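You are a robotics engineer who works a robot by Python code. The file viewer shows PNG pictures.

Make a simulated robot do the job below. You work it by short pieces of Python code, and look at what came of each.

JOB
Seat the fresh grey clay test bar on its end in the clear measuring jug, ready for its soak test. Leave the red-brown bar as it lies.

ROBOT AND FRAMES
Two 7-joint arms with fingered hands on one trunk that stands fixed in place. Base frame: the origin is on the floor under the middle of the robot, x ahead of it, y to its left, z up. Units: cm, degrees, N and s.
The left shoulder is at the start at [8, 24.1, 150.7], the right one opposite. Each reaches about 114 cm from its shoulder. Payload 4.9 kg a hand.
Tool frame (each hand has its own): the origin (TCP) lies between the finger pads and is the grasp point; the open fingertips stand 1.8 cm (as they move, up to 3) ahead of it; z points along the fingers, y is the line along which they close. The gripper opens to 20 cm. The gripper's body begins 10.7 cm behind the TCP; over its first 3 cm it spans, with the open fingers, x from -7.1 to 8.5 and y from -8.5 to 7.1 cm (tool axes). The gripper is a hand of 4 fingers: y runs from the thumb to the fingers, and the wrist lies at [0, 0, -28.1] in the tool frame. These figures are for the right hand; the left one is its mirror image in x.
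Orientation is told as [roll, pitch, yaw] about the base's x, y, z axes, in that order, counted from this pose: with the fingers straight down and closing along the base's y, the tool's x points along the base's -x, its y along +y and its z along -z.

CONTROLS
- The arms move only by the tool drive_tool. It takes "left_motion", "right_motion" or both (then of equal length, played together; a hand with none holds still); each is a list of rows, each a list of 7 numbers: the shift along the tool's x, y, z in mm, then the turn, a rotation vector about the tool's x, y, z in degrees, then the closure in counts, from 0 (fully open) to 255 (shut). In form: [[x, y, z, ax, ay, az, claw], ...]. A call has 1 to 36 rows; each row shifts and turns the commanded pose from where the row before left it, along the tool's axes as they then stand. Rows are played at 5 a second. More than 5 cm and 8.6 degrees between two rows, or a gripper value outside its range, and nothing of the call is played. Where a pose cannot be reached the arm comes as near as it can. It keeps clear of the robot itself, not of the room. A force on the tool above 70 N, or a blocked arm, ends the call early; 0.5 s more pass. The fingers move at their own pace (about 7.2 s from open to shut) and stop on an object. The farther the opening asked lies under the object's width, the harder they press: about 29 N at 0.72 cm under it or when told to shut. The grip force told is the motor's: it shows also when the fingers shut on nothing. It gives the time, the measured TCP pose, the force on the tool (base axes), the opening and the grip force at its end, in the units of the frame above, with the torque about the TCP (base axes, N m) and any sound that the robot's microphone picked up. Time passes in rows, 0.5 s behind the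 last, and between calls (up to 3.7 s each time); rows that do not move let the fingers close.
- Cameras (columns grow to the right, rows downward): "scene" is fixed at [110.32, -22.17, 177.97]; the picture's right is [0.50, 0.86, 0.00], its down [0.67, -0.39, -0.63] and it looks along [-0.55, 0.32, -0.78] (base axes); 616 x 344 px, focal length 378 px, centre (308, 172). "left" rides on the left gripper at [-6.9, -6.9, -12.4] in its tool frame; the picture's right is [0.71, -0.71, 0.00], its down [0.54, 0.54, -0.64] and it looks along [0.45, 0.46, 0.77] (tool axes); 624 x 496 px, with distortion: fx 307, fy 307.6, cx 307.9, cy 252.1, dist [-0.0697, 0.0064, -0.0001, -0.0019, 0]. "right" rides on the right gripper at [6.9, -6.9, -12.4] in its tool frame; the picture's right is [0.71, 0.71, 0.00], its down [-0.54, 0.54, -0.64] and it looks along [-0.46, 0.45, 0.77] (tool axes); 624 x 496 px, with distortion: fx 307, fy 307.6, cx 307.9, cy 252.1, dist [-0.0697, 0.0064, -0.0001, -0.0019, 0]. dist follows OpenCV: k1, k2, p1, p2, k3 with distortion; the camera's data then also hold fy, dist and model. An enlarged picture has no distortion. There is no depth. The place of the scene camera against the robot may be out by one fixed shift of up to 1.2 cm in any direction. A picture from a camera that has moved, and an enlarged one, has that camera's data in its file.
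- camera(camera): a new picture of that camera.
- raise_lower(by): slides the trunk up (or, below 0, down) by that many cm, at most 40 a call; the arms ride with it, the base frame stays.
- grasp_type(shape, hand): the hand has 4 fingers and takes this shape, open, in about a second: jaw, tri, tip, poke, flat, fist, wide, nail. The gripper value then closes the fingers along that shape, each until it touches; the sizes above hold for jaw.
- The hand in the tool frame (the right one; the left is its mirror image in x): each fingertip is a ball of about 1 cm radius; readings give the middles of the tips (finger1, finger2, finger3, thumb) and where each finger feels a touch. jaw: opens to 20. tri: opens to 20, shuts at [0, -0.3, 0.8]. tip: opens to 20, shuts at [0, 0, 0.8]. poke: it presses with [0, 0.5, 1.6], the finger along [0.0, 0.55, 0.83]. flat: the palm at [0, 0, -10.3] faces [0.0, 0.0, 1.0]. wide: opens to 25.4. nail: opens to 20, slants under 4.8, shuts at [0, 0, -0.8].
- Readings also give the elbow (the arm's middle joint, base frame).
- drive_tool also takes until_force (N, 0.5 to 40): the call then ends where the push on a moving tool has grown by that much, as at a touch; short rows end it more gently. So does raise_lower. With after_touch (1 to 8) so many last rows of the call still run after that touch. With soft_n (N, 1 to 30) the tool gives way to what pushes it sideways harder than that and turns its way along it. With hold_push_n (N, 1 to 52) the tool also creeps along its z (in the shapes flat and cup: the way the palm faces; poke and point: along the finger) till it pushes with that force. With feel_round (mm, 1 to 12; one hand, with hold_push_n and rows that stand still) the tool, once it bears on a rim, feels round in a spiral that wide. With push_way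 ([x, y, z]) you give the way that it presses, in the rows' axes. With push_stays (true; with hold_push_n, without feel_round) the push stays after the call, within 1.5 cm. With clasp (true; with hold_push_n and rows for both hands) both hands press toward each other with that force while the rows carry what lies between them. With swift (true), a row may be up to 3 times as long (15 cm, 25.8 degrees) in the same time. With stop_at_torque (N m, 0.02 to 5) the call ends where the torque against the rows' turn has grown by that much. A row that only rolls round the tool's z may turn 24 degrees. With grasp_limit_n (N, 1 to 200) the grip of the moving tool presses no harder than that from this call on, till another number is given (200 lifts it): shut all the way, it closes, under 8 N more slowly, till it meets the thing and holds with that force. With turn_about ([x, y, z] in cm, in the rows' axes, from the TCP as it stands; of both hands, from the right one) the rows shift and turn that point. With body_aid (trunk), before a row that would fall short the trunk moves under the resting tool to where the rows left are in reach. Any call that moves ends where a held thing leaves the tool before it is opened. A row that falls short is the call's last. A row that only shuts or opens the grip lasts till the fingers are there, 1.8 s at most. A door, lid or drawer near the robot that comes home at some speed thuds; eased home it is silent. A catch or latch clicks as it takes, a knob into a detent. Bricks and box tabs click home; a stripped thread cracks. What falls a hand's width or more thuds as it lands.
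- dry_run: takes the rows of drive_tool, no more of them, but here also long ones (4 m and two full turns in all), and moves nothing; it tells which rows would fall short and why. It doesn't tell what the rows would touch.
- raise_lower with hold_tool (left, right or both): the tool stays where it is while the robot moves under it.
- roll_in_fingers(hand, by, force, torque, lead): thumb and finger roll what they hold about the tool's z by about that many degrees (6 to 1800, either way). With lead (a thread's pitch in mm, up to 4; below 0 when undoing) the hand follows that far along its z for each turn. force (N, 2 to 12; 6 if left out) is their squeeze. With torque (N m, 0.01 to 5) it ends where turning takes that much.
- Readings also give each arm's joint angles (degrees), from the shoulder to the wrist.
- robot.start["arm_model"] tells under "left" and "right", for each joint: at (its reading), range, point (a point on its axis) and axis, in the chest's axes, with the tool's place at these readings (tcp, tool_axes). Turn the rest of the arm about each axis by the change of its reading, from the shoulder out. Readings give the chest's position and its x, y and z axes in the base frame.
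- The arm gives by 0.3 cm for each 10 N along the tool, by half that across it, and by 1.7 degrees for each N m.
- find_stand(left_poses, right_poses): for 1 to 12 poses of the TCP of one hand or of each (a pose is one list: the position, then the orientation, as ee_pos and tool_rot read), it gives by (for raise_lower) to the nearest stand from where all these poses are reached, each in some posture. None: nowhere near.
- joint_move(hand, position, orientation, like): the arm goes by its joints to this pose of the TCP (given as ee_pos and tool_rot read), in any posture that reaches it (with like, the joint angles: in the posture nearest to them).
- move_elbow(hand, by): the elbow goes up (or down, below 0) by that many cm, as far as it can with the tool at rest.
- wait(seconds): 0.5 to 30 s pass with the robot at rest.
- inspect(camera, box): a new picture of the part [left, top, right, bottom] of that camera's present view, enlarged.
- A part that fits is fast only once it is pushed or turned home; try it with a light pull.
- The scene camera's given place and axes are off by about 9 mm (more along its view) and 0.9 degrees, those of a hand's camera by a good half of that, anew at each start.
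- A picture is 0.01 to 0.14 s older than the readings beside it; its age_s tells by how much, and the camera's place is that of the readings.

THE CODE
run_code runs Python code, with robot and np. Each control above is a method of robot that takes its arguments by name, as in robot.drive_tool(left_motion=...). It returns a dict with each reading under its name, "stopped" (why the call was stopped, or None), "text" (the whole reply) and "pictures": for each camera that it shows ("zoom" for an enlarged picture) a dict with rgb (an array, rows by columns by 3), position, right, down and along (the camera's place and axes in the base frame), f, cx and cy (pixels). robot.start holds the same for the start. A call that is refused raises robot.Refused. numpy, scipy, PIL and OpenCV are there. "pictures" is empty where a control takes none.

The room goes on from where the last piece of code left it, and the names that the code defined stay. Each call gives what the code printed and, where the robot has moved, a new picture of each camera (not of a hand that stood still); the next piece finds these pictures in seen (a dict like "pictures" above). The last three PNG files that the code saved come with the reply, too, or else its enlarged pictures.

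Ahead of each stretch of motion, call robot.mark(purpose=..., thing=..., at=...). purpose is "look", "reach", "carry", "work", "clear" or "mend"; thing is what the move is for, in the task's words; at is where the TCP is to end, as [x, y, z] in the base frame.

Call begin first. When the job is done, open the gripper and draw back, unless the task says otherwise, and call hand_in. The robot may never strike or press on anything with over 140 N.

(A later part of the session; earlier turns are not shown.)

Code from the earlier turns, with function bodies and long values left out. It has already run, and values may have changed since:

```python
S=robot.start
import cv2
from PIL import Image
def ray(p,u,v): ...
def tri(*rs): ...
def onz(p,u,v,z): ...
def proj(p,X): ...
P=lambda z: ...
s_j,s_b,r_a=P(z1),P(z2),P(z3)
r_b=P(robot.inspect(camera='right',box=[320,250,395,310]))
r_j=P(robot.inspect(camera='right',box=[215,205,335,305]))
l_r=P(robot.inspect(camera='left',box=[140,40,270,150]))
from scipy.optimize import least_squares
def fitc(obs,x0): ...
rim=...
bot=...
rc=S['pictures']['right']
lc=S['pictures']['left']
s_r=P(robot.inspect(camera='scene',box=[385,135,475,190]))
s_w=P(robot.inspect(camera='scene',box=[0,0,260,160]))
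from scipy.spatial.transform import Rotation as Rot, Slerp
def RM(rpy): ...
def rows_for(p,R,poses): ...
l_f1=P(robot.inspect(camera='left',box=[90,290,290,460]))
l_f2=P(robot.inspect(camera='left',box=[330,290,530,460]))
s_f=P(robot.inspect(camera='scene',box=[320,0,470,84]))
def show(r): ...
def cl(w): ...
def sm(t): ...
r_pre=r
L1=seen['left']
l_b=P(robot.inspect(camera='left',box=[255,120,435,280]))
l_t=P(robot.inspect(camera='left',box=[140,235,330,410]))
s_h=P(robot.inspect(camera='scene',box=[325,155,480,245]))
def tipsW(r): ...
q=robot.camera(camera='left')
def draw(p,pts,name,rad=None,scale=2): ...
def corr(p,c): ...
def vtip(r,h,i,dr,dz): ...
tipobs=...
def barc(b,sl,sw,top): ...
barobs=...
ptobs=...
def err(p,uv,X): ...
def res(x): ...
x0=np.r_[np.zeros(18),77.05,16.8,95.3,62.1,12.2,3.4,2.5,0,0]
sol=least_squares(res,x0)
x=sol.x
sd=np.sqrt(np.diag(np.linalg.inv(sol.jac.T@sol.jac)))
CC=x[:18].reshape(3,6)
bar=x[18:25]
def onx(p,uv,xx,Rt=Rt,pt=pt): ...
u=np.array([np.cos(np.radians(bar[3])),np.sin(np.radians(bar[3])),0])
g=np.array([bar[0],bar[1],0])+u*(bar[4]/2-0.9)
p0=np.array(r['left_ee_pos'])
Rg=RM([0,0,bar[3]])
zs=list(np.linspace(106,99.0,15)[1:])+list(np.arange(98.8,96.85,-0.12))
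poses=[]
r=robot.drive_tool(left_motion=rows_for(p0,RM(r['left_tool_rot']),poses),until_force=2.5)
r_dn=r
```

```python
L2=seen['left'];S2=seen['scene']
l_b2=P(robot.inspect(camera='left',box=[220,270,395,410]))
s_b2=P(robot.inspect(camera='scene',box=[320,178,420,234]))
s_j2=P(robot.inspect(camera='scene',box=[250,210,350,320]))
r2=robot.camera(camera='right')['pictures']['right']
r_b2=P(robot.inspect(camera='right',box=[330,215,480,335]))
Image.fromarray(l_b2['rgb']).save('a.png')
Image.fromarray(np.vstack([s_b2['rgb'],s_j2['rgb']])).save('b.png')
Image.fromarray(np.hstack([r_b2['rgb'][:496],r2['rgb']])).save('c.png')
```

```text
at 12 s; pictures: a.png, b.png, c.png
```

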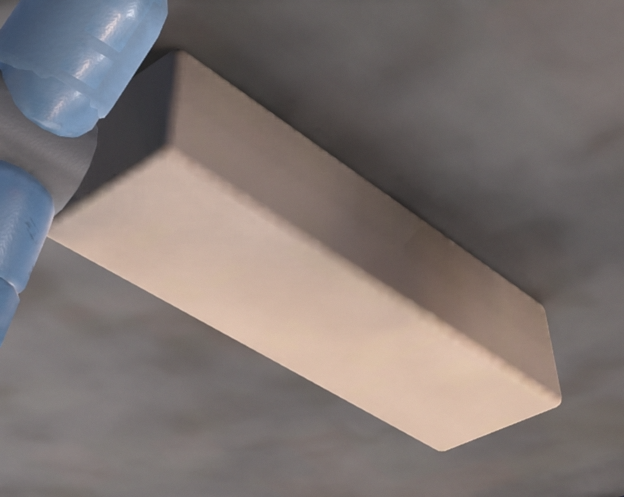

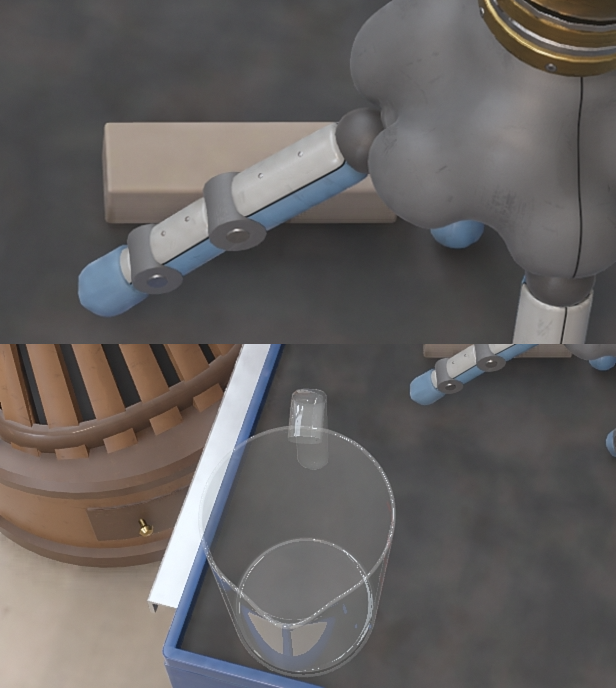

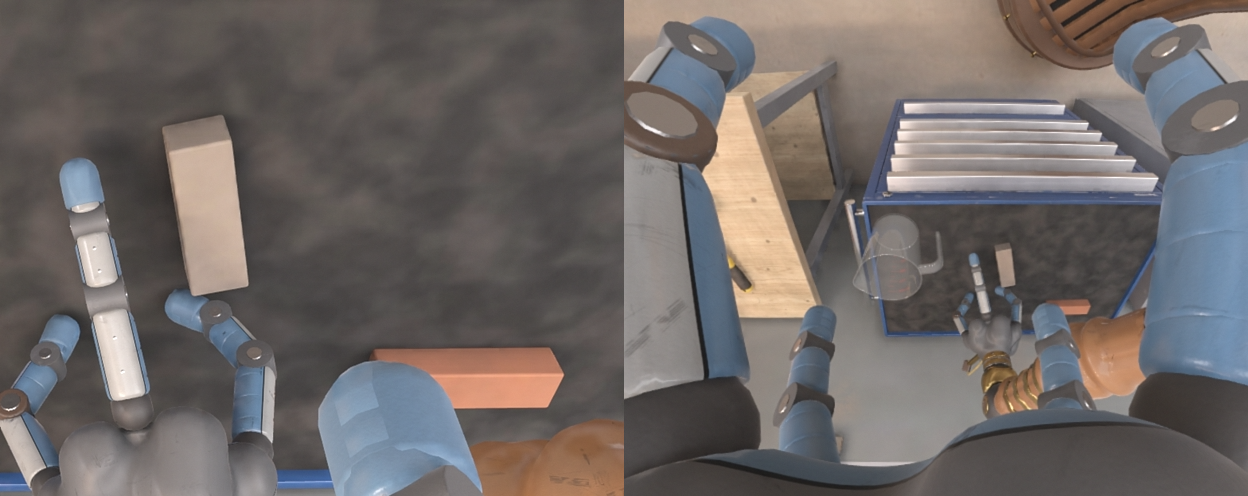

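```python
barobs2=[(1,l_b2,(1,-1,0),(181,48)),(1,l_b2,(1,-1,1),(171,148)),(1,l_b2,(-1,-1,0),(545,305)),(1,l_b2,(-1,-1,1),(563,404)),(1,l_b2,(-1,1,1),(442,453)),
(0,s_b2,(-1,1,1),(105,122)),(0,s_b2,(-1,-1,1),(108,191)),(0,s_b2,(-1,-1,0),(106,223)),(0,s_b2,(1,-1,0),(396,223)),
(2,r_b2,(-1,-1,0),(163,127)),(2,r_b2,(-1,1,0),(224,114)),(2,r_b2,(1,1,1),(248,286)),(2,r_b2,(1,-1,1),(191,296))]
def res2(x):
    out=list(res(x[:27]));C=x[:18].reshape(3,6);b=x[18:25].copy();b[[0,1,3]]=x[27:30]
    for c,p,k,uv in barobs2: out+=list(err(corr(p,C[c]),uv,barc(b,*k))/0.08)
    for c,p,rr,h,i,uv in [(2,r_b2,r_dn,'left',3,(62,331)),(2,r_b2,r_dn,'left',1,(182,306)),(2,r_b2,r_dn,'left',2,(79,176)),(0,s_b2,r_dn,'left',1,(457,222)),(0,s_b2,r_dn,'left',2,(106,288))]:
        out+=list(err(corr(p,C[c]),uv,vtip(rr,h,i,x[25],x[26]))/0.15)
    out.append((b[2]-96.15)/0.1)
    return np.array(out)
sol=least_squares(res2,np.r_[x,70,16,60]);x2=sol.x
CC=x2[:18].reshape(3,6);bar2=x2[18:25].copy();bar2[[0,1,3]]=x2[27:30]
print(CC,x2[18:27],bar2,sol.cost)
print(fitc([(corr(rim[0][0],CC[0]),rim[0][1]),(corr(rim[1][0],CC[2]),rim[1][1])],[81,-7,110,6])[0])
print(fitc([(corr(bot[0][0],CC[0]),bot[0][1]),(corr(bot[1][0],CC[2]),bot[1][1])],[81,-7,96,5])[0])
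print(tipsW(r));print([barc(bar2,a,b,1) for a in(1,-1) for b in (1,-1)])
```

```text
[[ 0.3   0.72  1.14  0.59 -0.21  0.48]
 [ 0.43  0.12  0.77  0.09  0.83 -0.35]
 [-0.25  0.51  0.77  0.19  0.15  0.1 ]] [76.92 16.3  96.19 61.58 11.91  3.43  2.34  0.12 -0.12] [69.72 16.86 96.19 59.16 11.91  3.43  2.34] 29.41264159224031
[ 81.12  -7.62 110.75   5.9 ]
[81.12 -7.59 96.71  4.73]
[[86.21 33.67 99.35]
 [76.   22.53 97.18]
 [72.41  7.91 99.21]
 [82.64 19.05 97.22]]
[array([71.3 , 22.85, 98.52]), array([74.24, 21.09, 98.52]), array([65.19, 12.63, 98.52]), array([68.14, 10.87, 98.52])]
at 12 s; pictures: none, as the robot has not moved
```

```python
bar=bar2.copy()
u=np.array([np.cos(np.radians(bar[3])),np.sin(np.radians(bar[3])),0]);v=np.array([-u[1],u[0],0])
g=np.array([bar[0],bar[1],98.17])+u*(bar[4]/2-0.9)
robot.mark(purpose='reach',thing='fresh grey clay test bar',at=list(map(float,g)))
p0=np.array(r['left_ee_pos']);D=g-p0;n=14;poses=[]
for i in range(1,n+1):
    t=i/n
    p=p0+v*(D@v)*sm(np.clip((t-0.1)/0.6,0,1))+u*(D@u)*sm(np.clip((t-0.4)/0.5,0,1))
    p[2]=p0[2]+D[2]*t+3.0*np.sin(np.pi*t)**1.3 if i<n else g[2]
    poses.append((p,RM([0,0,61.6+(bar[3]-61.6)*sm(t)]),cl(5.6)))
r=robot.drive_tool(left_motion=rows_for(p0,RM(r['left_tool_rot']),poses));show(r);print(g)
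l_g=P(robot.inspect(camera='left',box=[215,150,445,365]))
s_g=P(robot.inspect(camera='scene',box=[310,170,420,232]))
r_g=P(robot.inspect(camera='right',box=[335,225,435,315]))
cs=np.array([barc(bar,a,b,c) for a in(1,-1) for b in (1,-1) for c in(0,1)])
draw(corr(l_g,CC[1]),cs,'a.png',scale=1);draw(corr(s_g,CC[0]),cs,'b.png',scale=1);draw(corr(r_g,CC[2]),np.vstack([cs,tipsW(r)]),'c.png',scale=1)
```

```text
stopped None
time 15.7
left_ee_pos [72.34, 21.21, 98.11]
left_tool_rot [-0.1, 0.0, 59.1]
left_force [-0.6, -0.6, -0.4]
left_torque [-0.02, -0.02, -0.03]
left_grip_width 5.6
left_grasp_force 0.0
left_shape tip
left_fingertips [[-14.58, 0.05, -1.29], [0.09, 3.73, 0.84], [14.65, -0.07, -1.25], [-0.01, -3.77, 0.78]]
left_joint angles [-46.4, 72.1, 101.3, 86.8, -72.0, -78.1, 104.8]
left_elbow [39.93, -3.57, 136.0]
left joints allow a turn about the tool's z of [310.0, -60.0]
chest position [0.77, -0.3, 150.73]
[72.31 21.2  98.17]
at 16 s; pictures: scene, left, a.png, b.png, c.png
```

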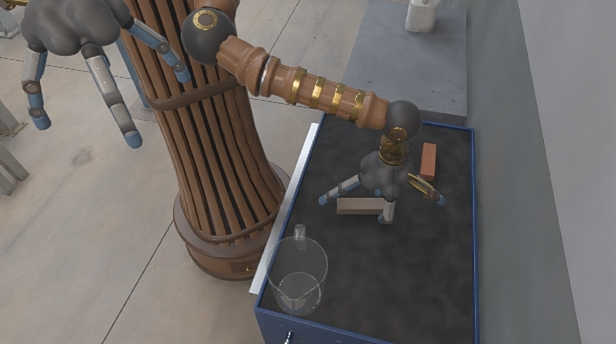

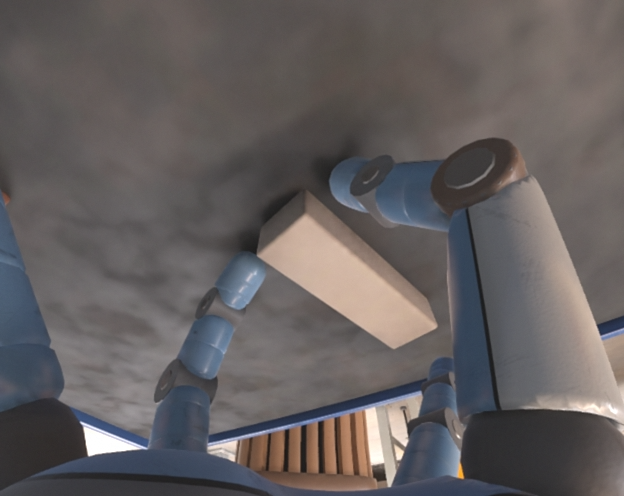

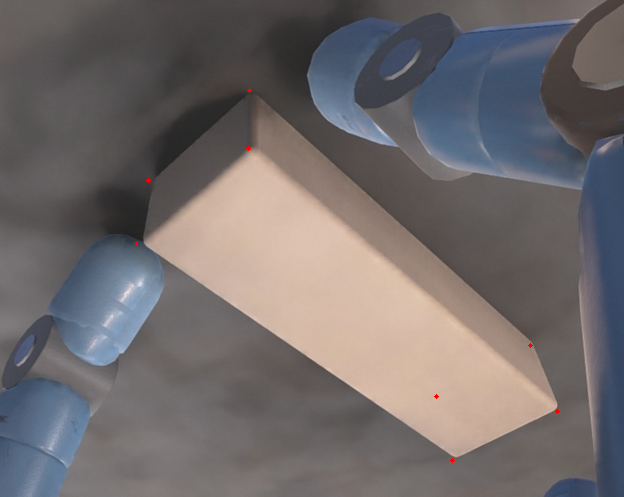

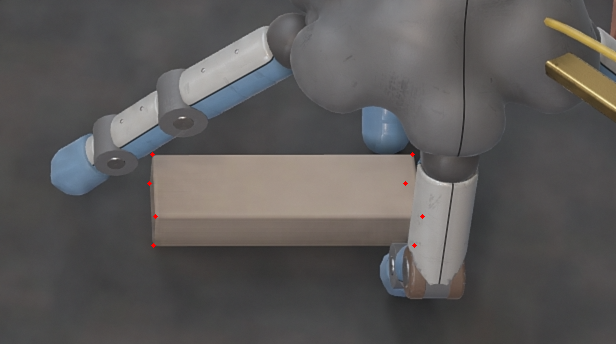

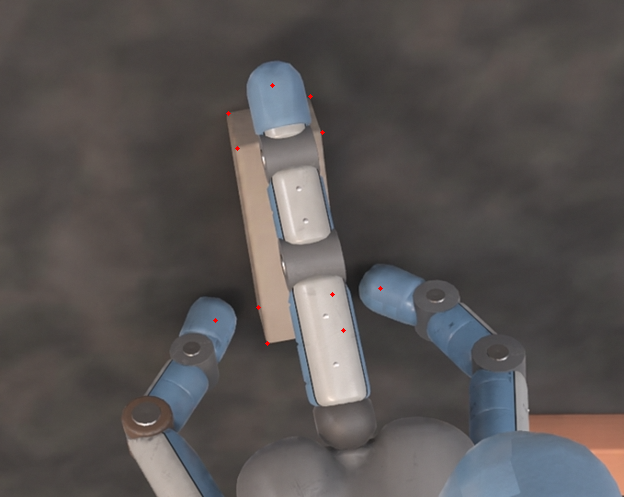

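```python
r=robot.drive_tool(left_motion=[[0,0,0,0,0,0,255]]*2,grasp_limit_n=5);print(r['text'])
r_gr=r
l_g=P(robot.inspect(camera='left',box=[215,150,445,365]))
s_g=P(robot.inspect(camera='scene',box=[310,170,420,232]))
r_g=P(robot.inspect(camera='right',box=[335,225,435,315]))
draw(corr(l_g,CC[1]),cs,'a.png',scale=1);draw(corr(s_g,CC[0]),cs,'b.png',scale=1);draw(corr(r_g,CC[2]),np.vstack([cs,tipsW(r)]),'c.png',scale=2)
```

```text
time: 17.6
left_ee_pos: [72.33, 21.21, 98.1]
left_tool_rot: [-0.1, 0.0, 59.1]
left_force: [-0.8, -0.1, -0.3]
left_mean force: [0.07, -0.12, 0.18]
left_torque: [-0.01, -0.02, 0.0]
left_grip_width: 3.02
left_grasp_force: 5.4
left_shape: tip
left_fingertips: [[-12.99, 0.01, -0.17], [-0.04, 2.44, 0.8], [13.02, -0.04, -0.16], [-0.02, -2.48, 0.81]]
left_touch: [-, [-0.01, 1.82, 0.8], -, [0.03, -1.73, 0.87]]
left_joint angles: [-46.4, 72.1, 101.4, 86.9, -71.9, -78.1, 104.8]
left_elbow: [39.93, -3.57, 136.0]
right_ee_pos: [53.72, -24.05, 138.83]
right_tool_rot: [0.0, 0.0, -0.1]
right_force: [1.2, 0.3, 0.0]
right_mean force: [0.09, 0.01, -0.09]
right_torque: [0.0, 0.0, -0.03]
right_grip_width: 20.01
right_grasp_force: 0.1
right_shape: jaw
right_fingertips: [[10.87, -0.04, 0.74], [-0.03, 10.92, 0.79], [-10.87, -0.03, 0.76], [-0.08, -10.94, 0.79]]
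right_joint angles: [54.3, 87.2, -64.2, 123.9, 102.5, -112.7, -18.6]
right_elbow: [37.06, -58.36, 150.42]
left joints allow a turn about the tool's z of: [310.0, -60.0]
trunk travel left (down, up): [-52.5, 31.5]
chest position: [0.76, -0.31, 150.73]
chest axes: [[1.0, 0.0, -0.0048], [0.0, 1.0, 0.0019], [0.0048, -0.0019, 1.0]]
at 18 s; pictures: scene, left, a.png, b.png, c.png
```

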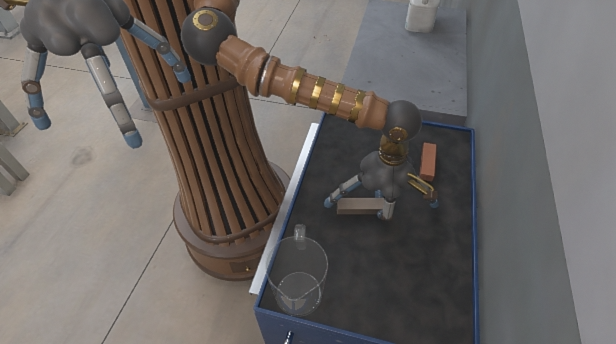

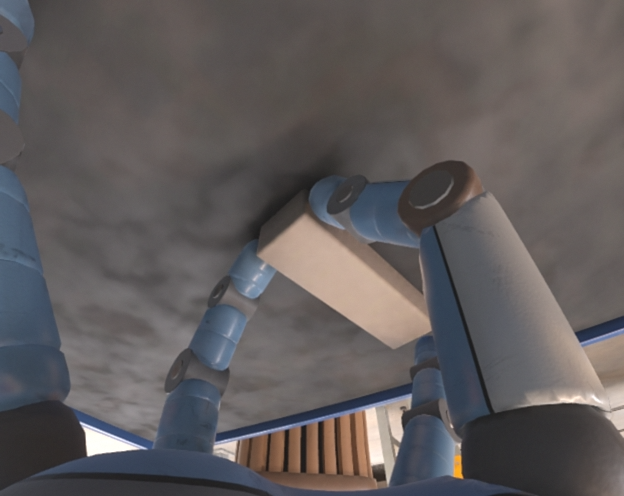

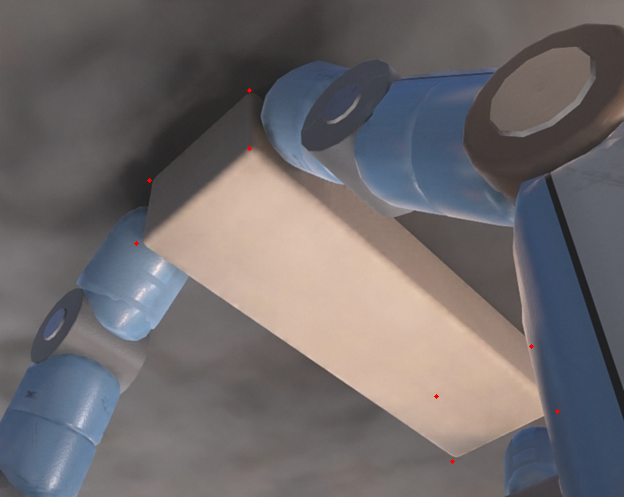

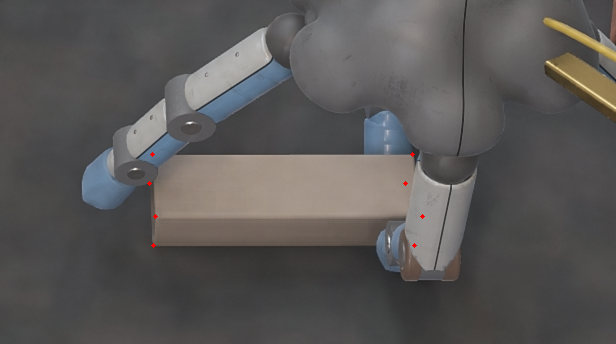

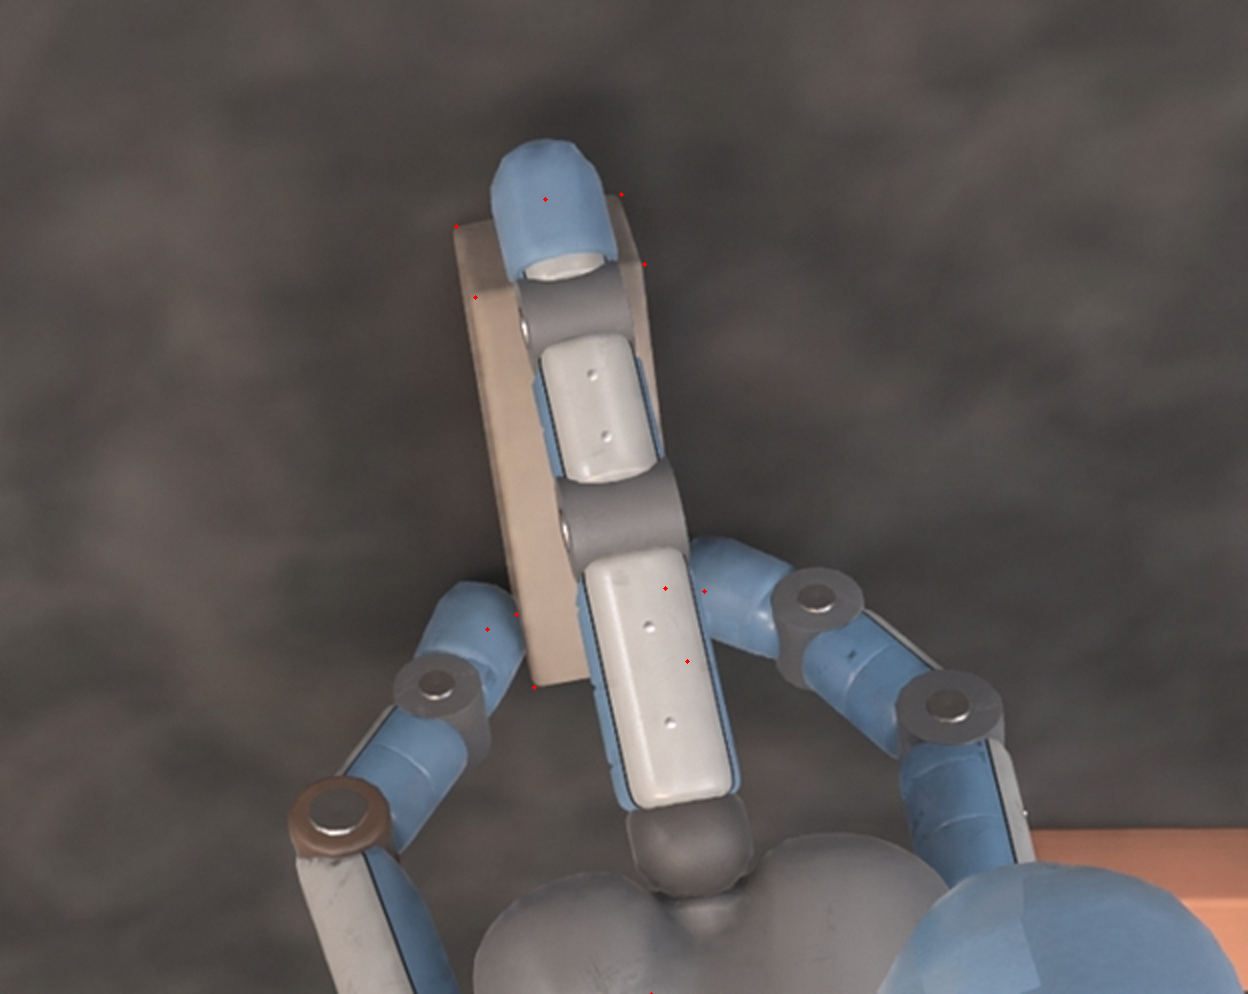

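```python
def tool_onx(p,ci,uv,xx,rr):
    Rt=RM(rr['left_tool_rot']);pt=np.array(rr['left_ee_pos'])
    o,d=ray(corr(p,CC[ci]),*uv);o=Rt.T@(o-pt);d=Rt.T@d;return o+d*(xx-o[0])/d[0]
for n_,uv,xx in [('f2d',(815,598),1.05),('f2m',(947,705),1.2),('thd',(436,685),1.05),('thm',(337,811),1.2),('f2d edge',(864,600),1.0),('thd edge',(394,692),1.0),('f2 mid back',(890,637),0.6),('th mid back',(367,738),0.6)]:
    print(n_,tool_onx(r_g,2,(uv[0]/2,uv[1]/2),xx,r_gr))
p0=np.array(r['left_ee_pos']);Rg=RM(r['left_tool_rot'])
piv=np.array([bar[0],bar[1],bar[2]])-u*bar[4]/2
pin=p0-[0,0,0.8];a=(pin-piv)@u;h=pin[2]-piv[2];off=((pin-piv)@v)*v
n=24;poses=[]
for i in range(1,n+1):
    th=np.pi/2*sm(i/n)
    poses.append((piv+off+u*(a*np.cos(th)-h*np.sin(th))+np.array([0,0,0.8+a*np.sin(th)+h*np.cos(th)]),Rg,255))
rows=rows_for(p0,Rg,poses);d=robot.dry_run(left_motion=rows);print(a,h,poses[-1][0],d['text'])
if 'every row' in d['text']:
    robot.mark(purpose='carry',thing='fresh grey clay test bar',at=list(map(float,poses[-1][0])))
    r=robot.drive_tool(left_motion=rows);show(r)
    r_up=r
    l_u=P(robot.inspect(camera='left',box=[205,70,405,290]))
    s_u=P(robot.inspect(camera='scene',box=[270,150,410,228]))
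    r_u=P(robot.inspect(camera='right',box=[335,215,445,315]))
```

```text
f2d [ 1.05  4.5  -0.98]
f2m [ 1.2   6.31 -4.75]
thd [ 1.05 -3.91 -1.58]
thm [ 1.2  -6.55 -4.81]
f2d edge [ 1.    5.49 -1.24]
thd edge [ 1.   -4.85 -1.52]
f2 mid back [ 0.6   5.82 -2.07]
th mid back [ 0.6  -5.62 -2.36]
11.03064689525355 1.1133431944591052 [ 66.1   10.78 108.02] every row is in reach
left fingertips at the last pose, as now bent (base frame): [[72.8, 21.9, 108.2], [64.0, 12.0, 107.2], [59.5, -0.4, 108.1], [68.3, 9.5, 107.2]]
stopped None
time 22.8
left_ee_pos [66.23, 10.74, 108.04]
left_tool_rot [-0.1, 0.0, 59.1]
left_force [-0.4, 0.4, -0.1]
left_torque [0.0, -0.02, 0.0]
left_grip_width 2.99
left_grasp_force 5.1
left_shape tip
left_fingertips [[-12.2, -0.05, 0.35], [-0.04, 2.44, 0.8], [12.21, 0.04, 0.41], [-0.02, -2.48, 0.81]]
left_touch [None, [-0.02, 1.79, 0.84], None, [0.01, -1.64, 0.88]]
left_joint angles [-62.2, 79.6, 99.0, 101.8, -77.5, -83.3, 107.8]
left_elbow [32.18, -12.97, 142.18]
left joints allow a turn about the tool's z of [290.0, -60.0]
chest position [0.65, -0.38, 150.7]
at 23 s; pictures: scene, left, 044_zoom.png, 045_zoom.png, 046_zoom.png
```

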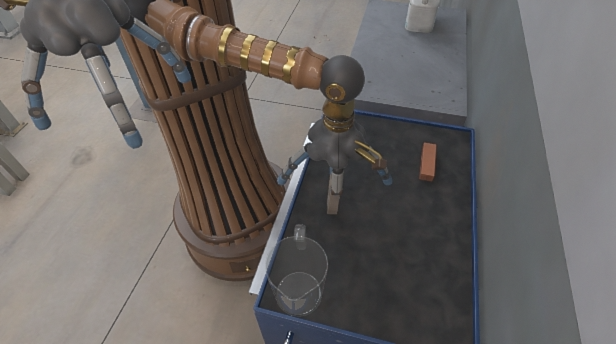

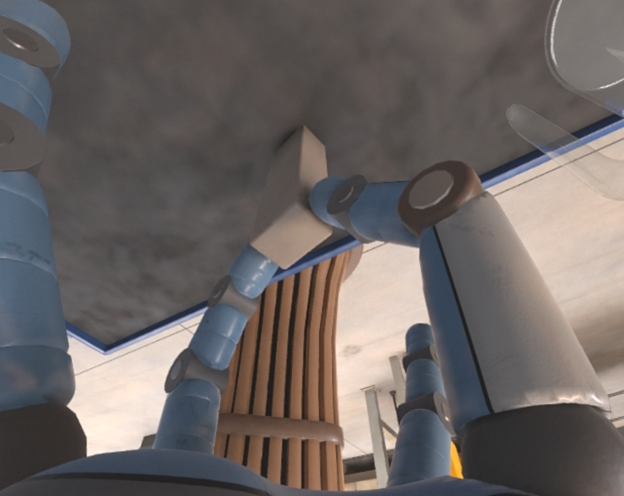

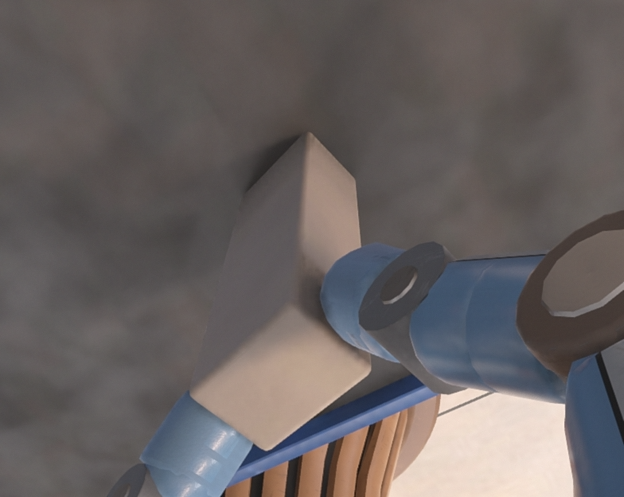

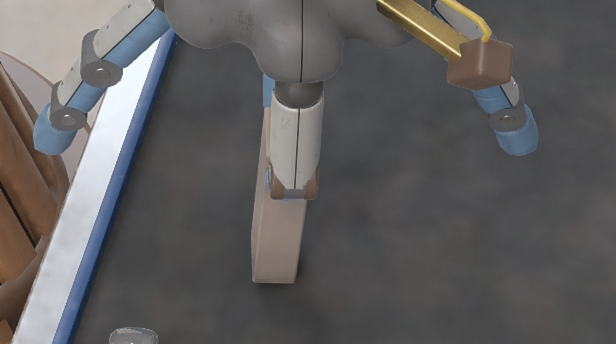

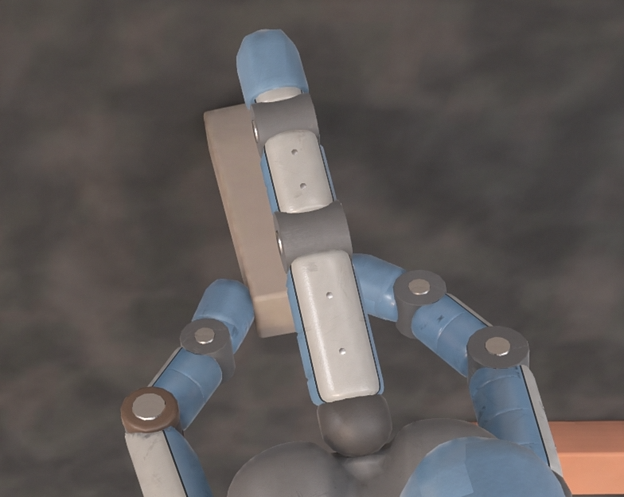

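```python
def fitheld(obs,rr,x0=[0,0,-0.1,0,0,0]):
    Rt=RM(rr['left_tool_rot']);pt=np.array(rr['left_ee_pos'])
    def pts(x,k): return pt+Rt@(x[:3]+Rot.from_rotvec(x[3:6],degrees=True).apply([k[0]*1.17,k[1]*1.68,k[2]*11.91]))
    s=least_squares(lambda x:np.concatenate([err(corr(p,CC[c]),uv,pts(x,k)) for c,p,k,uv in obs]),np.array(x0,float))
    return s.x,np.abs(s.fun).max(),pts(s.x,(0,0,1))
print(fitheld([(1,l_u,(-1,-1,1),(309,131)),(1,l_u,(1,-1,1),(356,180)),(1,l_u,(-1,1,1),(246,191)),(1,l_u,(-1,-1,0),(294,304)),(1,l_u,(1,-1,0),(372,373)),(1,l_u,(1,1,0),(268,451)),(1,l_u,(-1,1,0),(187,392)),(0,s_u,(1,-1,1),(252,283)),(0,s_u,(-1,-1,1),(296,283))],r_up))
s_j3=P(robot.inspect(camera='scene',box=[255,228,340,304]))
r_j3=P(robot.inspect(camera='right',box=[224,240,306,305]))
s_j4=P(robot.inspect(camera='scene',box=[262,266,338,320]))
```

```text
(array([-0.43, -0.23, -0.17, -0.58,  2.41,  1.18]), np.float64(0.22837394975319825), array([66.3 , 10.62, 96.32]))
at 23 s; pictures: 048_zoom.png, 049_zoom.png, 050_zoom.png
```

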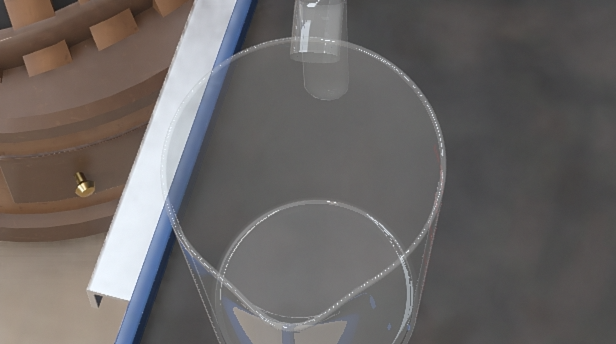

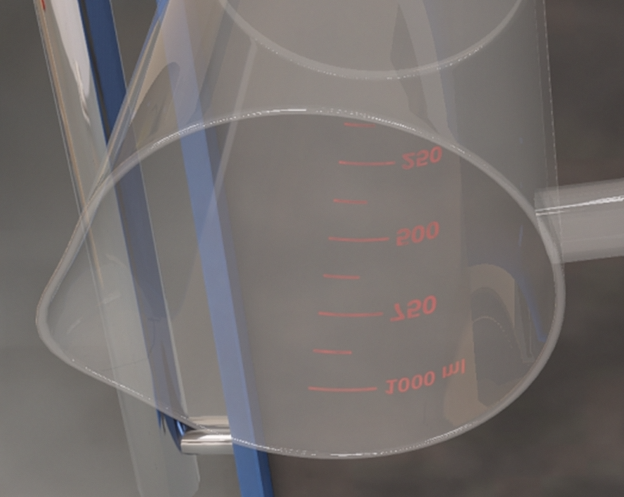

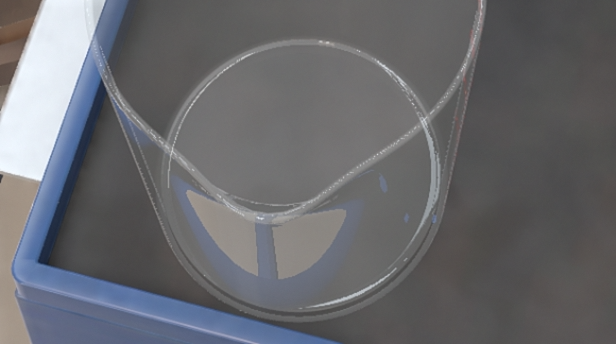

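```python
rim2=[(corr(s_j3,CC[0]),[(312,39),(250,50),(212,72),(178,112),(164,170),(171,210),(370,52),(420,92),(443,160),(430,222)]),
(corr(r_j3,CC[2]),[(300,111),(200,124),(135,155),(400,124),(490,170),(545,230),(561,290),(540,365),(480,422),(400,450),(330,456),(250,447)])]
J,f=fitc(rim2,[81,-7,110,6]);print(J,f)
for uv in [(200,262),(235,296),(265,320),(290,327),(320,319),(350,296),(400,262)]:
    X=onz(corr(s_j3,CC[0]),*uv,J[2])-J[:3];print(round(np.hypot(*X[:2]),2),round(np.degrees(np.arctan2(X[1],X[0])),1))
for uv in [(90,205),(60,270),(42,320),(60,360),(120,390),(185,424)]:
    X=onz(corr(r_j3,CC[2]),*uv,J[2])-J[:3];print('r',round(np.hypot(*X[:2]),2),round(np.degrees(np.arctan2(X[1],X[0])),1))
sp=np.array([np.cos(np.radians(-35)),np.sin(np.radians(-35))])
T=J[:2]+0.55*sp
p0=np.array(r['left_ee_pos']);n=28;poses=[]
for i in range(1,n+1):
    t=i/n;a=sm(np.clip((t-0.3)/0.7,0,1))
    z=p0[2]+(125.2-p0[2])*sm(min(1,t/0.58))-0.9*sm(np.clip((t-0.75)/0.25,0,1))
    poses.append(([*(p0[:2]+(T-p0[:2])*a),z],RM([0,0,59.1+(55-59.1)*a]),255))
rows=rows_for(p0,RM(r['left_tool_rot']),poses);d=robot.dry_run(left_motion=rows);print(T,d['text'])
if 'every row' in d['text']:
    robot.mark(purpose='carry',thing='fresh grey clay test bar',at=[float(T[0]),float(T[1]),108.5])
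    r=robot.drive_tool(left_motion=rows);show(r)
    r_ov=r
    l_o=P(robot.inspect(camera='left',box=[195,40,425,280]))
    s_o=P(robot.inspect(camera='scene',box=[200,180,400,325]))
    r_o=P(robot.inspect(camera='right',box=[170,210,350,400]))
```

```text
[ 81.14  -7.68 110.79   5.87] [-0.1  -0.07 -0.03  0.03 -0.   -0.01 -0.07 -0.06 -0.11 -0.05 -0.05 -0.01
  0.02  0.04  0.06  0.11  0.07  0.05  0.09  0.03  0.02  0.08]
6.03 -73.7
6.38 -55.2
6.92 -42.5
7.06 -34.2
6.77 -24.5
6.11 -12.5
5.89 10.8
r 5.86 -75.3
r 6.15 -52.9
r 6.86 -37.8
r 6.97 -26.0
r 6.24 -12.4
r 5.98 5.9
[81.59 -7.99] every row is in reach
left fingertips at the last pose, as now bent (base frame): [[88.5, 2.0, 123.8], [79.5, -6.5, 123.4], [74.6, -18.0, 123.8], [83.6, -9.4, 123.4]]
stopped None
time 28.8
left_ee_pos [81.57, -8.04, 124.26]
left_tool_rot [-0.2, 0.0, 55.0]
left_force [-0.5, -0.2, -1.5]
left_torque [-0.02, 0.02, 0.0]
left_grip_width 2.99
left_grasp_force 5.0
left_shape tip
left_fingertips [[-12.15, 0.04, 0.4], [-0.04, 2.44, 0.8], [12.02, -0.03, 0.39], [-0.02, -2.48, 0.81]]
left_touch [None, [-0.02, 1.77, 0.76], None, [0.05, -1.65, 0.8]]
left_joint angles [-51.1, 89.3, 86.2, 57.6, -87.1, -92.5, 138.6]
left_elbow [39.33, -8.1, 150.91]
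left joints allow a turn about the tool's z of [310.0, -30.0]
chest position [0.75, -0.36, 151.14]
at 29 s; pictures: scene, left, 053_zoom.png, 054_zoom.png, 055_zoom.png
```

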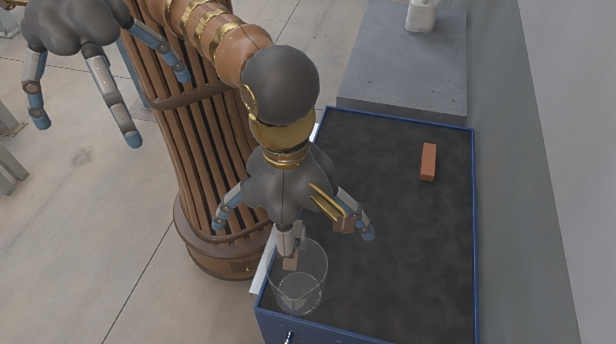

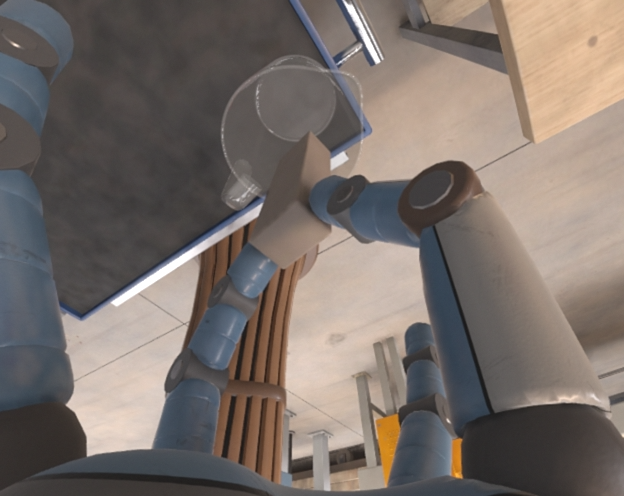

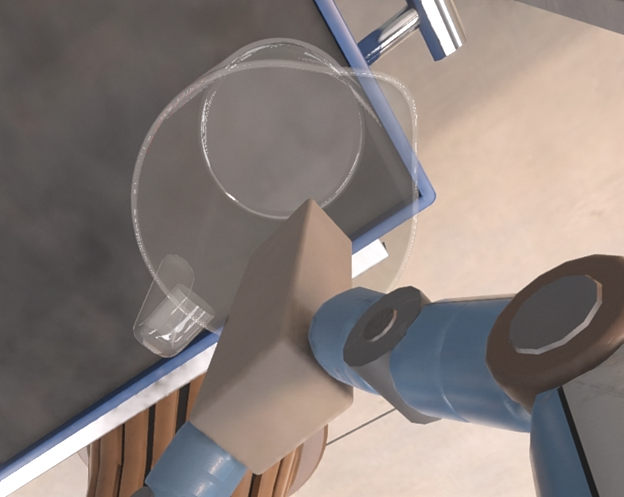

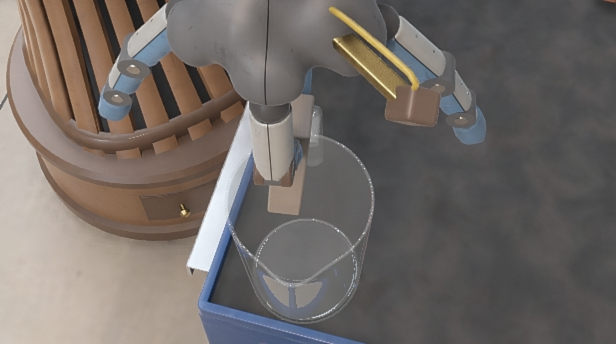

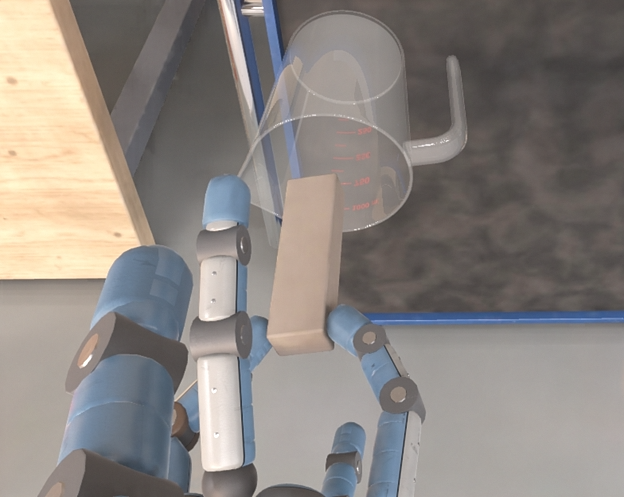

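```python
H=fitheld([(1,l_o,(-1,-1,1),(311,198)),(1,l_o,(1,-1,1),(352,241)),(1,l_o,(-1,1,1),(255,251)),(1,l_o,(-1,-1,0),(283,337)),(1,l_o,(1,-1,0),(354,403)),(1,l_o,(1,1,0),(257,476)),(1,l_o,(-1,1,0),(188,419)),(0,s_o,(1,-1,1),(267,211)),(0,s_o,(-1,-1,1),(299,215)),
(2,r_o,(1,-1,1),(287,179)),(2,r_o,(1,1,1),(336,174)),(2,r_o,(1,-1,0),(267,335)),(2,r_o,(1,1,0),(324,329)),(2,r_o,(-1,-1,0),(279,356)),(2,r_o,(-1,1,0),(334,350))],r_ov);print(H)
lo=corr(l_o,CC[1])
rl=[(275,63),(200,85),(155,128),(135,200),(148,262),(185,310),(405,265)]
bl=[(285,43),(225,73),(203,135),(228,193),(280,216),(345,180),(361,135)]
print(fitc(rim2+[(lo,rl)],J))
print(fitc([(corr(bot[0][0],CC[0]),bot[0][1]),(corr(bot[1][0],CC[2]),bot[1][1]),(lo,bl)],[81,-7,96,5]))
for uv in [(350,72),(385,77),(405,88),(414,110),(415,160),(414,220)]:
    X=onz(lo,*uv,J[2])-J[:3];print(round(np.hypot(*X[:2]),2),round(np.degrees(np.arctan2(X[1],X[0])),1))
for n_,uv,xx in [('f2d',(370,338),1.05),('f2m',(398,395),1.2),('f2d edge',(386,338),1.0),('f2 back',(399,362),0.0)]:
    print(n_,tool_onx(r_o,2,uv,xx,r_ov))
print('thd',tool_onx(l_o,1,(381,323),-1.05,r_ov),'thm',tool_onx(l_o,1,(555,314),-1.2,r_ov))
L3=seen['left'];print('f2d',tool_onx(L3,1,(217,292),-1.05,r_ov),'f2m',tool_onx(L3,1,(177,371),-1.2,r_ov))
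```

```text
(array([-0.44,  0.09,  0.  ,  0.27,  5.85,  1.55]), np.float64(0.20235408502406926), array([ 81.12,  -8.67, 112.41]))
(array([ 81.17,  -7.63, 110.74,   5.88]), array([-0.08, -0.03,  0.03,  0.08,  0.05,  0.03, -0.08, -0.11, -0.18,
       -0.12, -0.06, -0.01,  0.03,  0.03,  0.03,  0.08,  0.04,  0.03,
        0.07,  0.02,  0.01,  0.08,  0.06,  0.04,  0.1 ,  0.06,  0.04,
       -0.06, -0.18]))
(array([81.17, -7.5 , 96.59,  4.72]), array([ 0.02,  0.17,  0.16, -0.02, -0.1 , -0.09,  0.05,  0.01,  0.08,
       -0.1 ,  0.09,  0.09, -0.04,  0.01, -0.02,  0.01,  0.12, -0.04,
        0.05,  0.02, -0.13, -0.27, -0.09]))
6.31 -14.2
6.81 -24.5
7.02 -31.2
6.8 -37.9
6.01 -52.1
5.59 -75.2
f2d [ 1.05  4.73 -1.24]
f2m [ 1.2   6.48 -4.99]
f2d edge [ 1.    5.64 -1.32]
f2 back [ 0.    6.2  -2.28]
thd [-1.05 -3.82 -1.27] thm [-1.2  -6.49 -4.58]
f2d [-1.05  4.87 -0.84] f2m [-1.2   6.32 -4.84]
at 29 s; pictures: none, as the robot has not moved
```

```python
Jc=np.array([81.17,-7.63]);Rj=RM([0,0,58]);tx=Rj[:2,0];ty=Rj[:2,1]
T=Jc-0.65*ty-0.65*tx
p0=np.array(r['left_ee_pos']);n=16;poses=[]
for i in range(1,n+1):
    t=i/n;a=sm(min(1,t/0.6))
    poses.append(([*(p0[:2]+(T-p0[:2])*a),p0[2]+(109.6-p0[2])*sm(t)],RM([0,0,55+3*a]),255))
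robot.mark(purpose='carry',thing='fresh grey clay test bar',at=[float(T[0]),float(T[1]),108.5])
r=robot.drive_tool(left_motion=rows_for(p0,RM(r['left_tool_rot']),poses));show(r);print(T)
r_in=r
l_i=P(robot.inspect(camera='left',box=[140,100,470,370]))
s_i=P(robot.inspect(camera='scene',box=[240,235,360,325]))
r_i=P(robot.inspect(camera='right',box=[212,208,332,328]))
```

```text
stopped None
time 32.8
left_ee_pos [82.08, -7.53, 109.49]
left_tool_rot [0.1, 0.1, 58.0]
left_force [-0.5, -0.1, -1.4]
left_torque [-0.01, 0.02, -0.02]
left_grip_width 2.99
left_grasp_force 5.2
left_shape tip
left_fingertips [[-12.15, 0.04, 0.4], [-0.04, 2.44, 0.8], [12.02, -0.03, 0.39], [-0.02, -2.48, 0.81]]
left_touch [None, [0.08, 1.75, 0.85], None, [0.0, -1.72, 0.74]]
left_joint angles [-46.2, 90.5, 113.5, 52.4, -105.1, -71.8, 144.4]
left_elbow [41.59, -5.58, 149.94]
left joints allow a turn about the tool's z of [320.0, 0.0]
chest position [0.76, -0.42, 151.07]
[82.07 -7.42]
at 33 s; pictures: scene, left, 058_zoom.png, 059_zoom.png, 060_zoom.png
```

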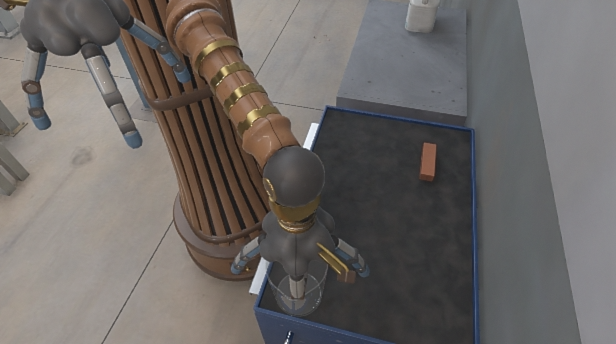

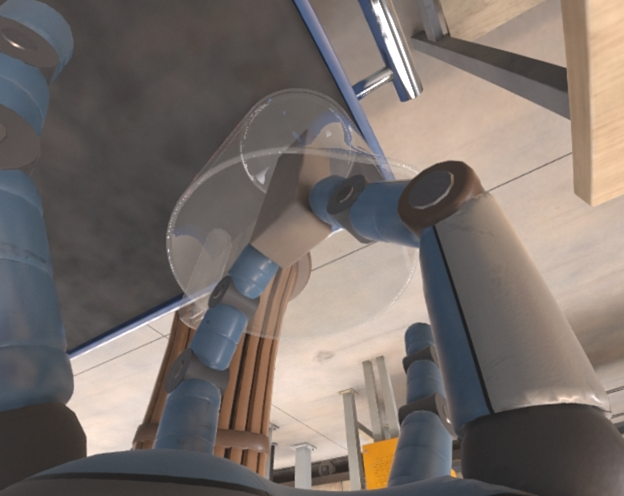

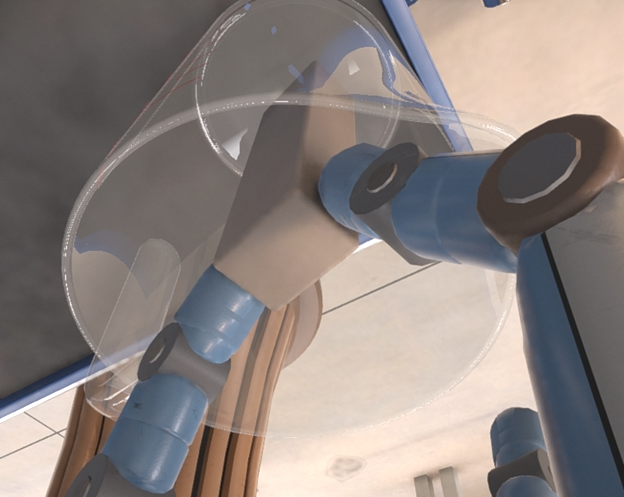

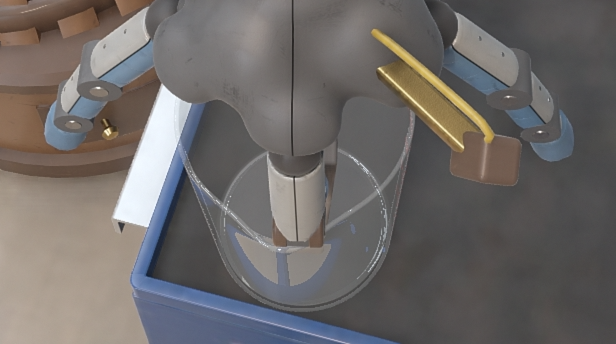

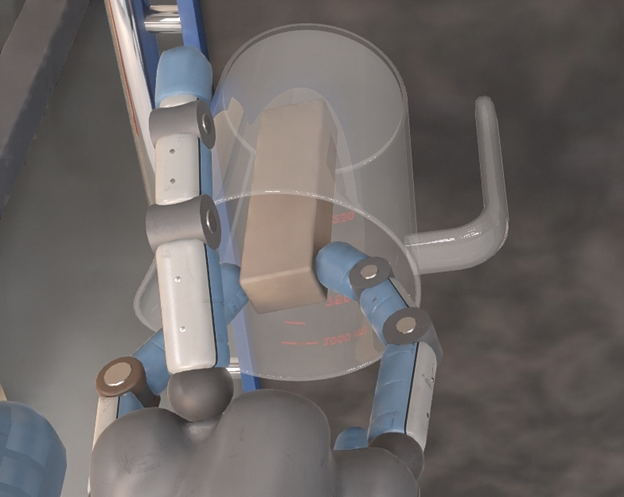

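```python
Rt=RM(r['left_tool_rot']);pt=np.array(r['left_ee_pos'])
li=corr(l_i,CC[1])
for uv in [(290,101),(200,113),(120,152),(75,215),(68,280),(95,345),(125,383),(205,425),(280,436),(380,421),(460,378),(505,315),(515,135),(450,115)]:
    print(uv,Rt.T@(onz(li,*uv,110.75)-pt))
for uv in [(420,290),(405,243),(380,362),(135,300)]:
    print('r',uv,Rt.T@(onz(corr(r_i,CC[2]),*uv,110.75)-pt))
for n_,uv,xx in [('f2d',(371,272),1.05),('f2m',(406,325),1.2),('f2d edge',(392,272),1.0),('thm',(118,373),1.2)]:
    print(n_,tool_onx(r_i,2,uv,xx,r))
print(fitheld([(1,l_i,(-1,-1,1),(317,60)),(1,l_i,(-1,-1,0),(298,188)),(1,l_i,(1,-1,0),(361,246)),(1,l_i,(1,1,0),(277,311)),(1,l_i,(-1,1,0),(212,261)),
(2,r_i,(1,-1,1),(264,105)),(2,r_i,(1,1,1),(323,98)),(2,r_i,(1,-1,0),(238,277)),(2,r_i,(1,1,0),(310,267)),(2,r_i,(-1,-1,0),(256,313)),(2,r_i,(-1,1,0),(326,302))],r))
```

```text
(290, 101) [-3.56 -3.48 -1.27]
(200, 113) [-4.66 -2.   -1.27]
(120, 152) [-5.31 -0.1  -1.27]
(75, 215) [-5.15  2.02 -1.27]
(68, 280) [-4.25  3.91 -1.26]
(95, 345) [-2.48  5.54 -1.25]
(125, 383) [-0.95  6.36 -1.25]
(205, 425) [ 2.09  6.33 -1.25]
(280, 436) [ 4.25  5.03 -1.24]
(380, 421) [ 5.96  2.09 -1.25]
(460, 378) [ 5.99 -1.02 -1.25]
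(505, 315) [ 4.64 -3.4  -1.26]
(515, 135) [ 0.23 -6.34 -1.27]
(450, 115) [-1.08 -5.61 -1.27]
r (420, 290) [-0.73  6.55 -1.25]
r (405, 243) [ 2.19  6.61 -1.24]
r (380, 362) [-4.9   3.55 -1.26]
r (135, 300) [ 1.62 -6.07 -1.27]
f2d [ 1.05  4.78 -1.46]
f2m [ 1.2   6.52 -5.18]
f2d edge [ 1.    5.73 -1.64]
thm [ 1.2  -6.21 -5.21]
(array([-0.37,  0.05, -0.08, -0.33,  4.47,  0.32]), np.float64(0.12781299186895723), array([81.65, -7.95, 97.69]))
at 33 s; pictures: none, as the robot has not moved
```

```python
r=robot.drive_tool(left_motion=[[0,0,2,0,0,0,255]]*2+[[0,0,0.9,0,0,0,255]]*11,until_force=1.5);show(r)
r_t=r
l_i=P(robot.inspect(camera='left',box=[140,100,470,370]))
s_i=P(robot.inspect(camera='scene',box=[240,235,360,325]))
r_i=P(robot.inspect(camera='right',box=[212,208,332,328]))
```

```text
stopped stopped in row 10 (left hand): the force on the tool changed by as much as was asked; the commanded pose now lies on the row's line, as far along as the tool got
time 35.2
left_ee_pos [82.08, -7.37, 108.61]
left_tool_rot [0.2, 0.1, 58.0]
left_force [0.3, 0.1, -2.2]
left_torque [0.02, 0.0, 0.0]
left_grip_width 3.0
left_grasp_force 4.9
left_shape tip
left_fingertips [[-12.15, 0.04, 0.4], [-0.04, 2.44, 0.8], [12.02, -0.03, 0.39], [-0.02, -2.48, 0.81]]
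left_touch [None, [-0.02, 1.74, 0.86], None, [-0.04, -1.69, 0.74]]
left_joint angles [-46.1, 89.7, 113.4, 52.0, -104.5, -71.5, 144.4]
left_elbow [41.81, -5.55, 149.12]
left joints allow a turn about the tool's z of [320.0, 0.0]
chest position [0.77, -0.42, 151.07]
at 35 s; pictures: scene, left, 063_zoom.png, 064_zoom.png, 065_zoom.png
```

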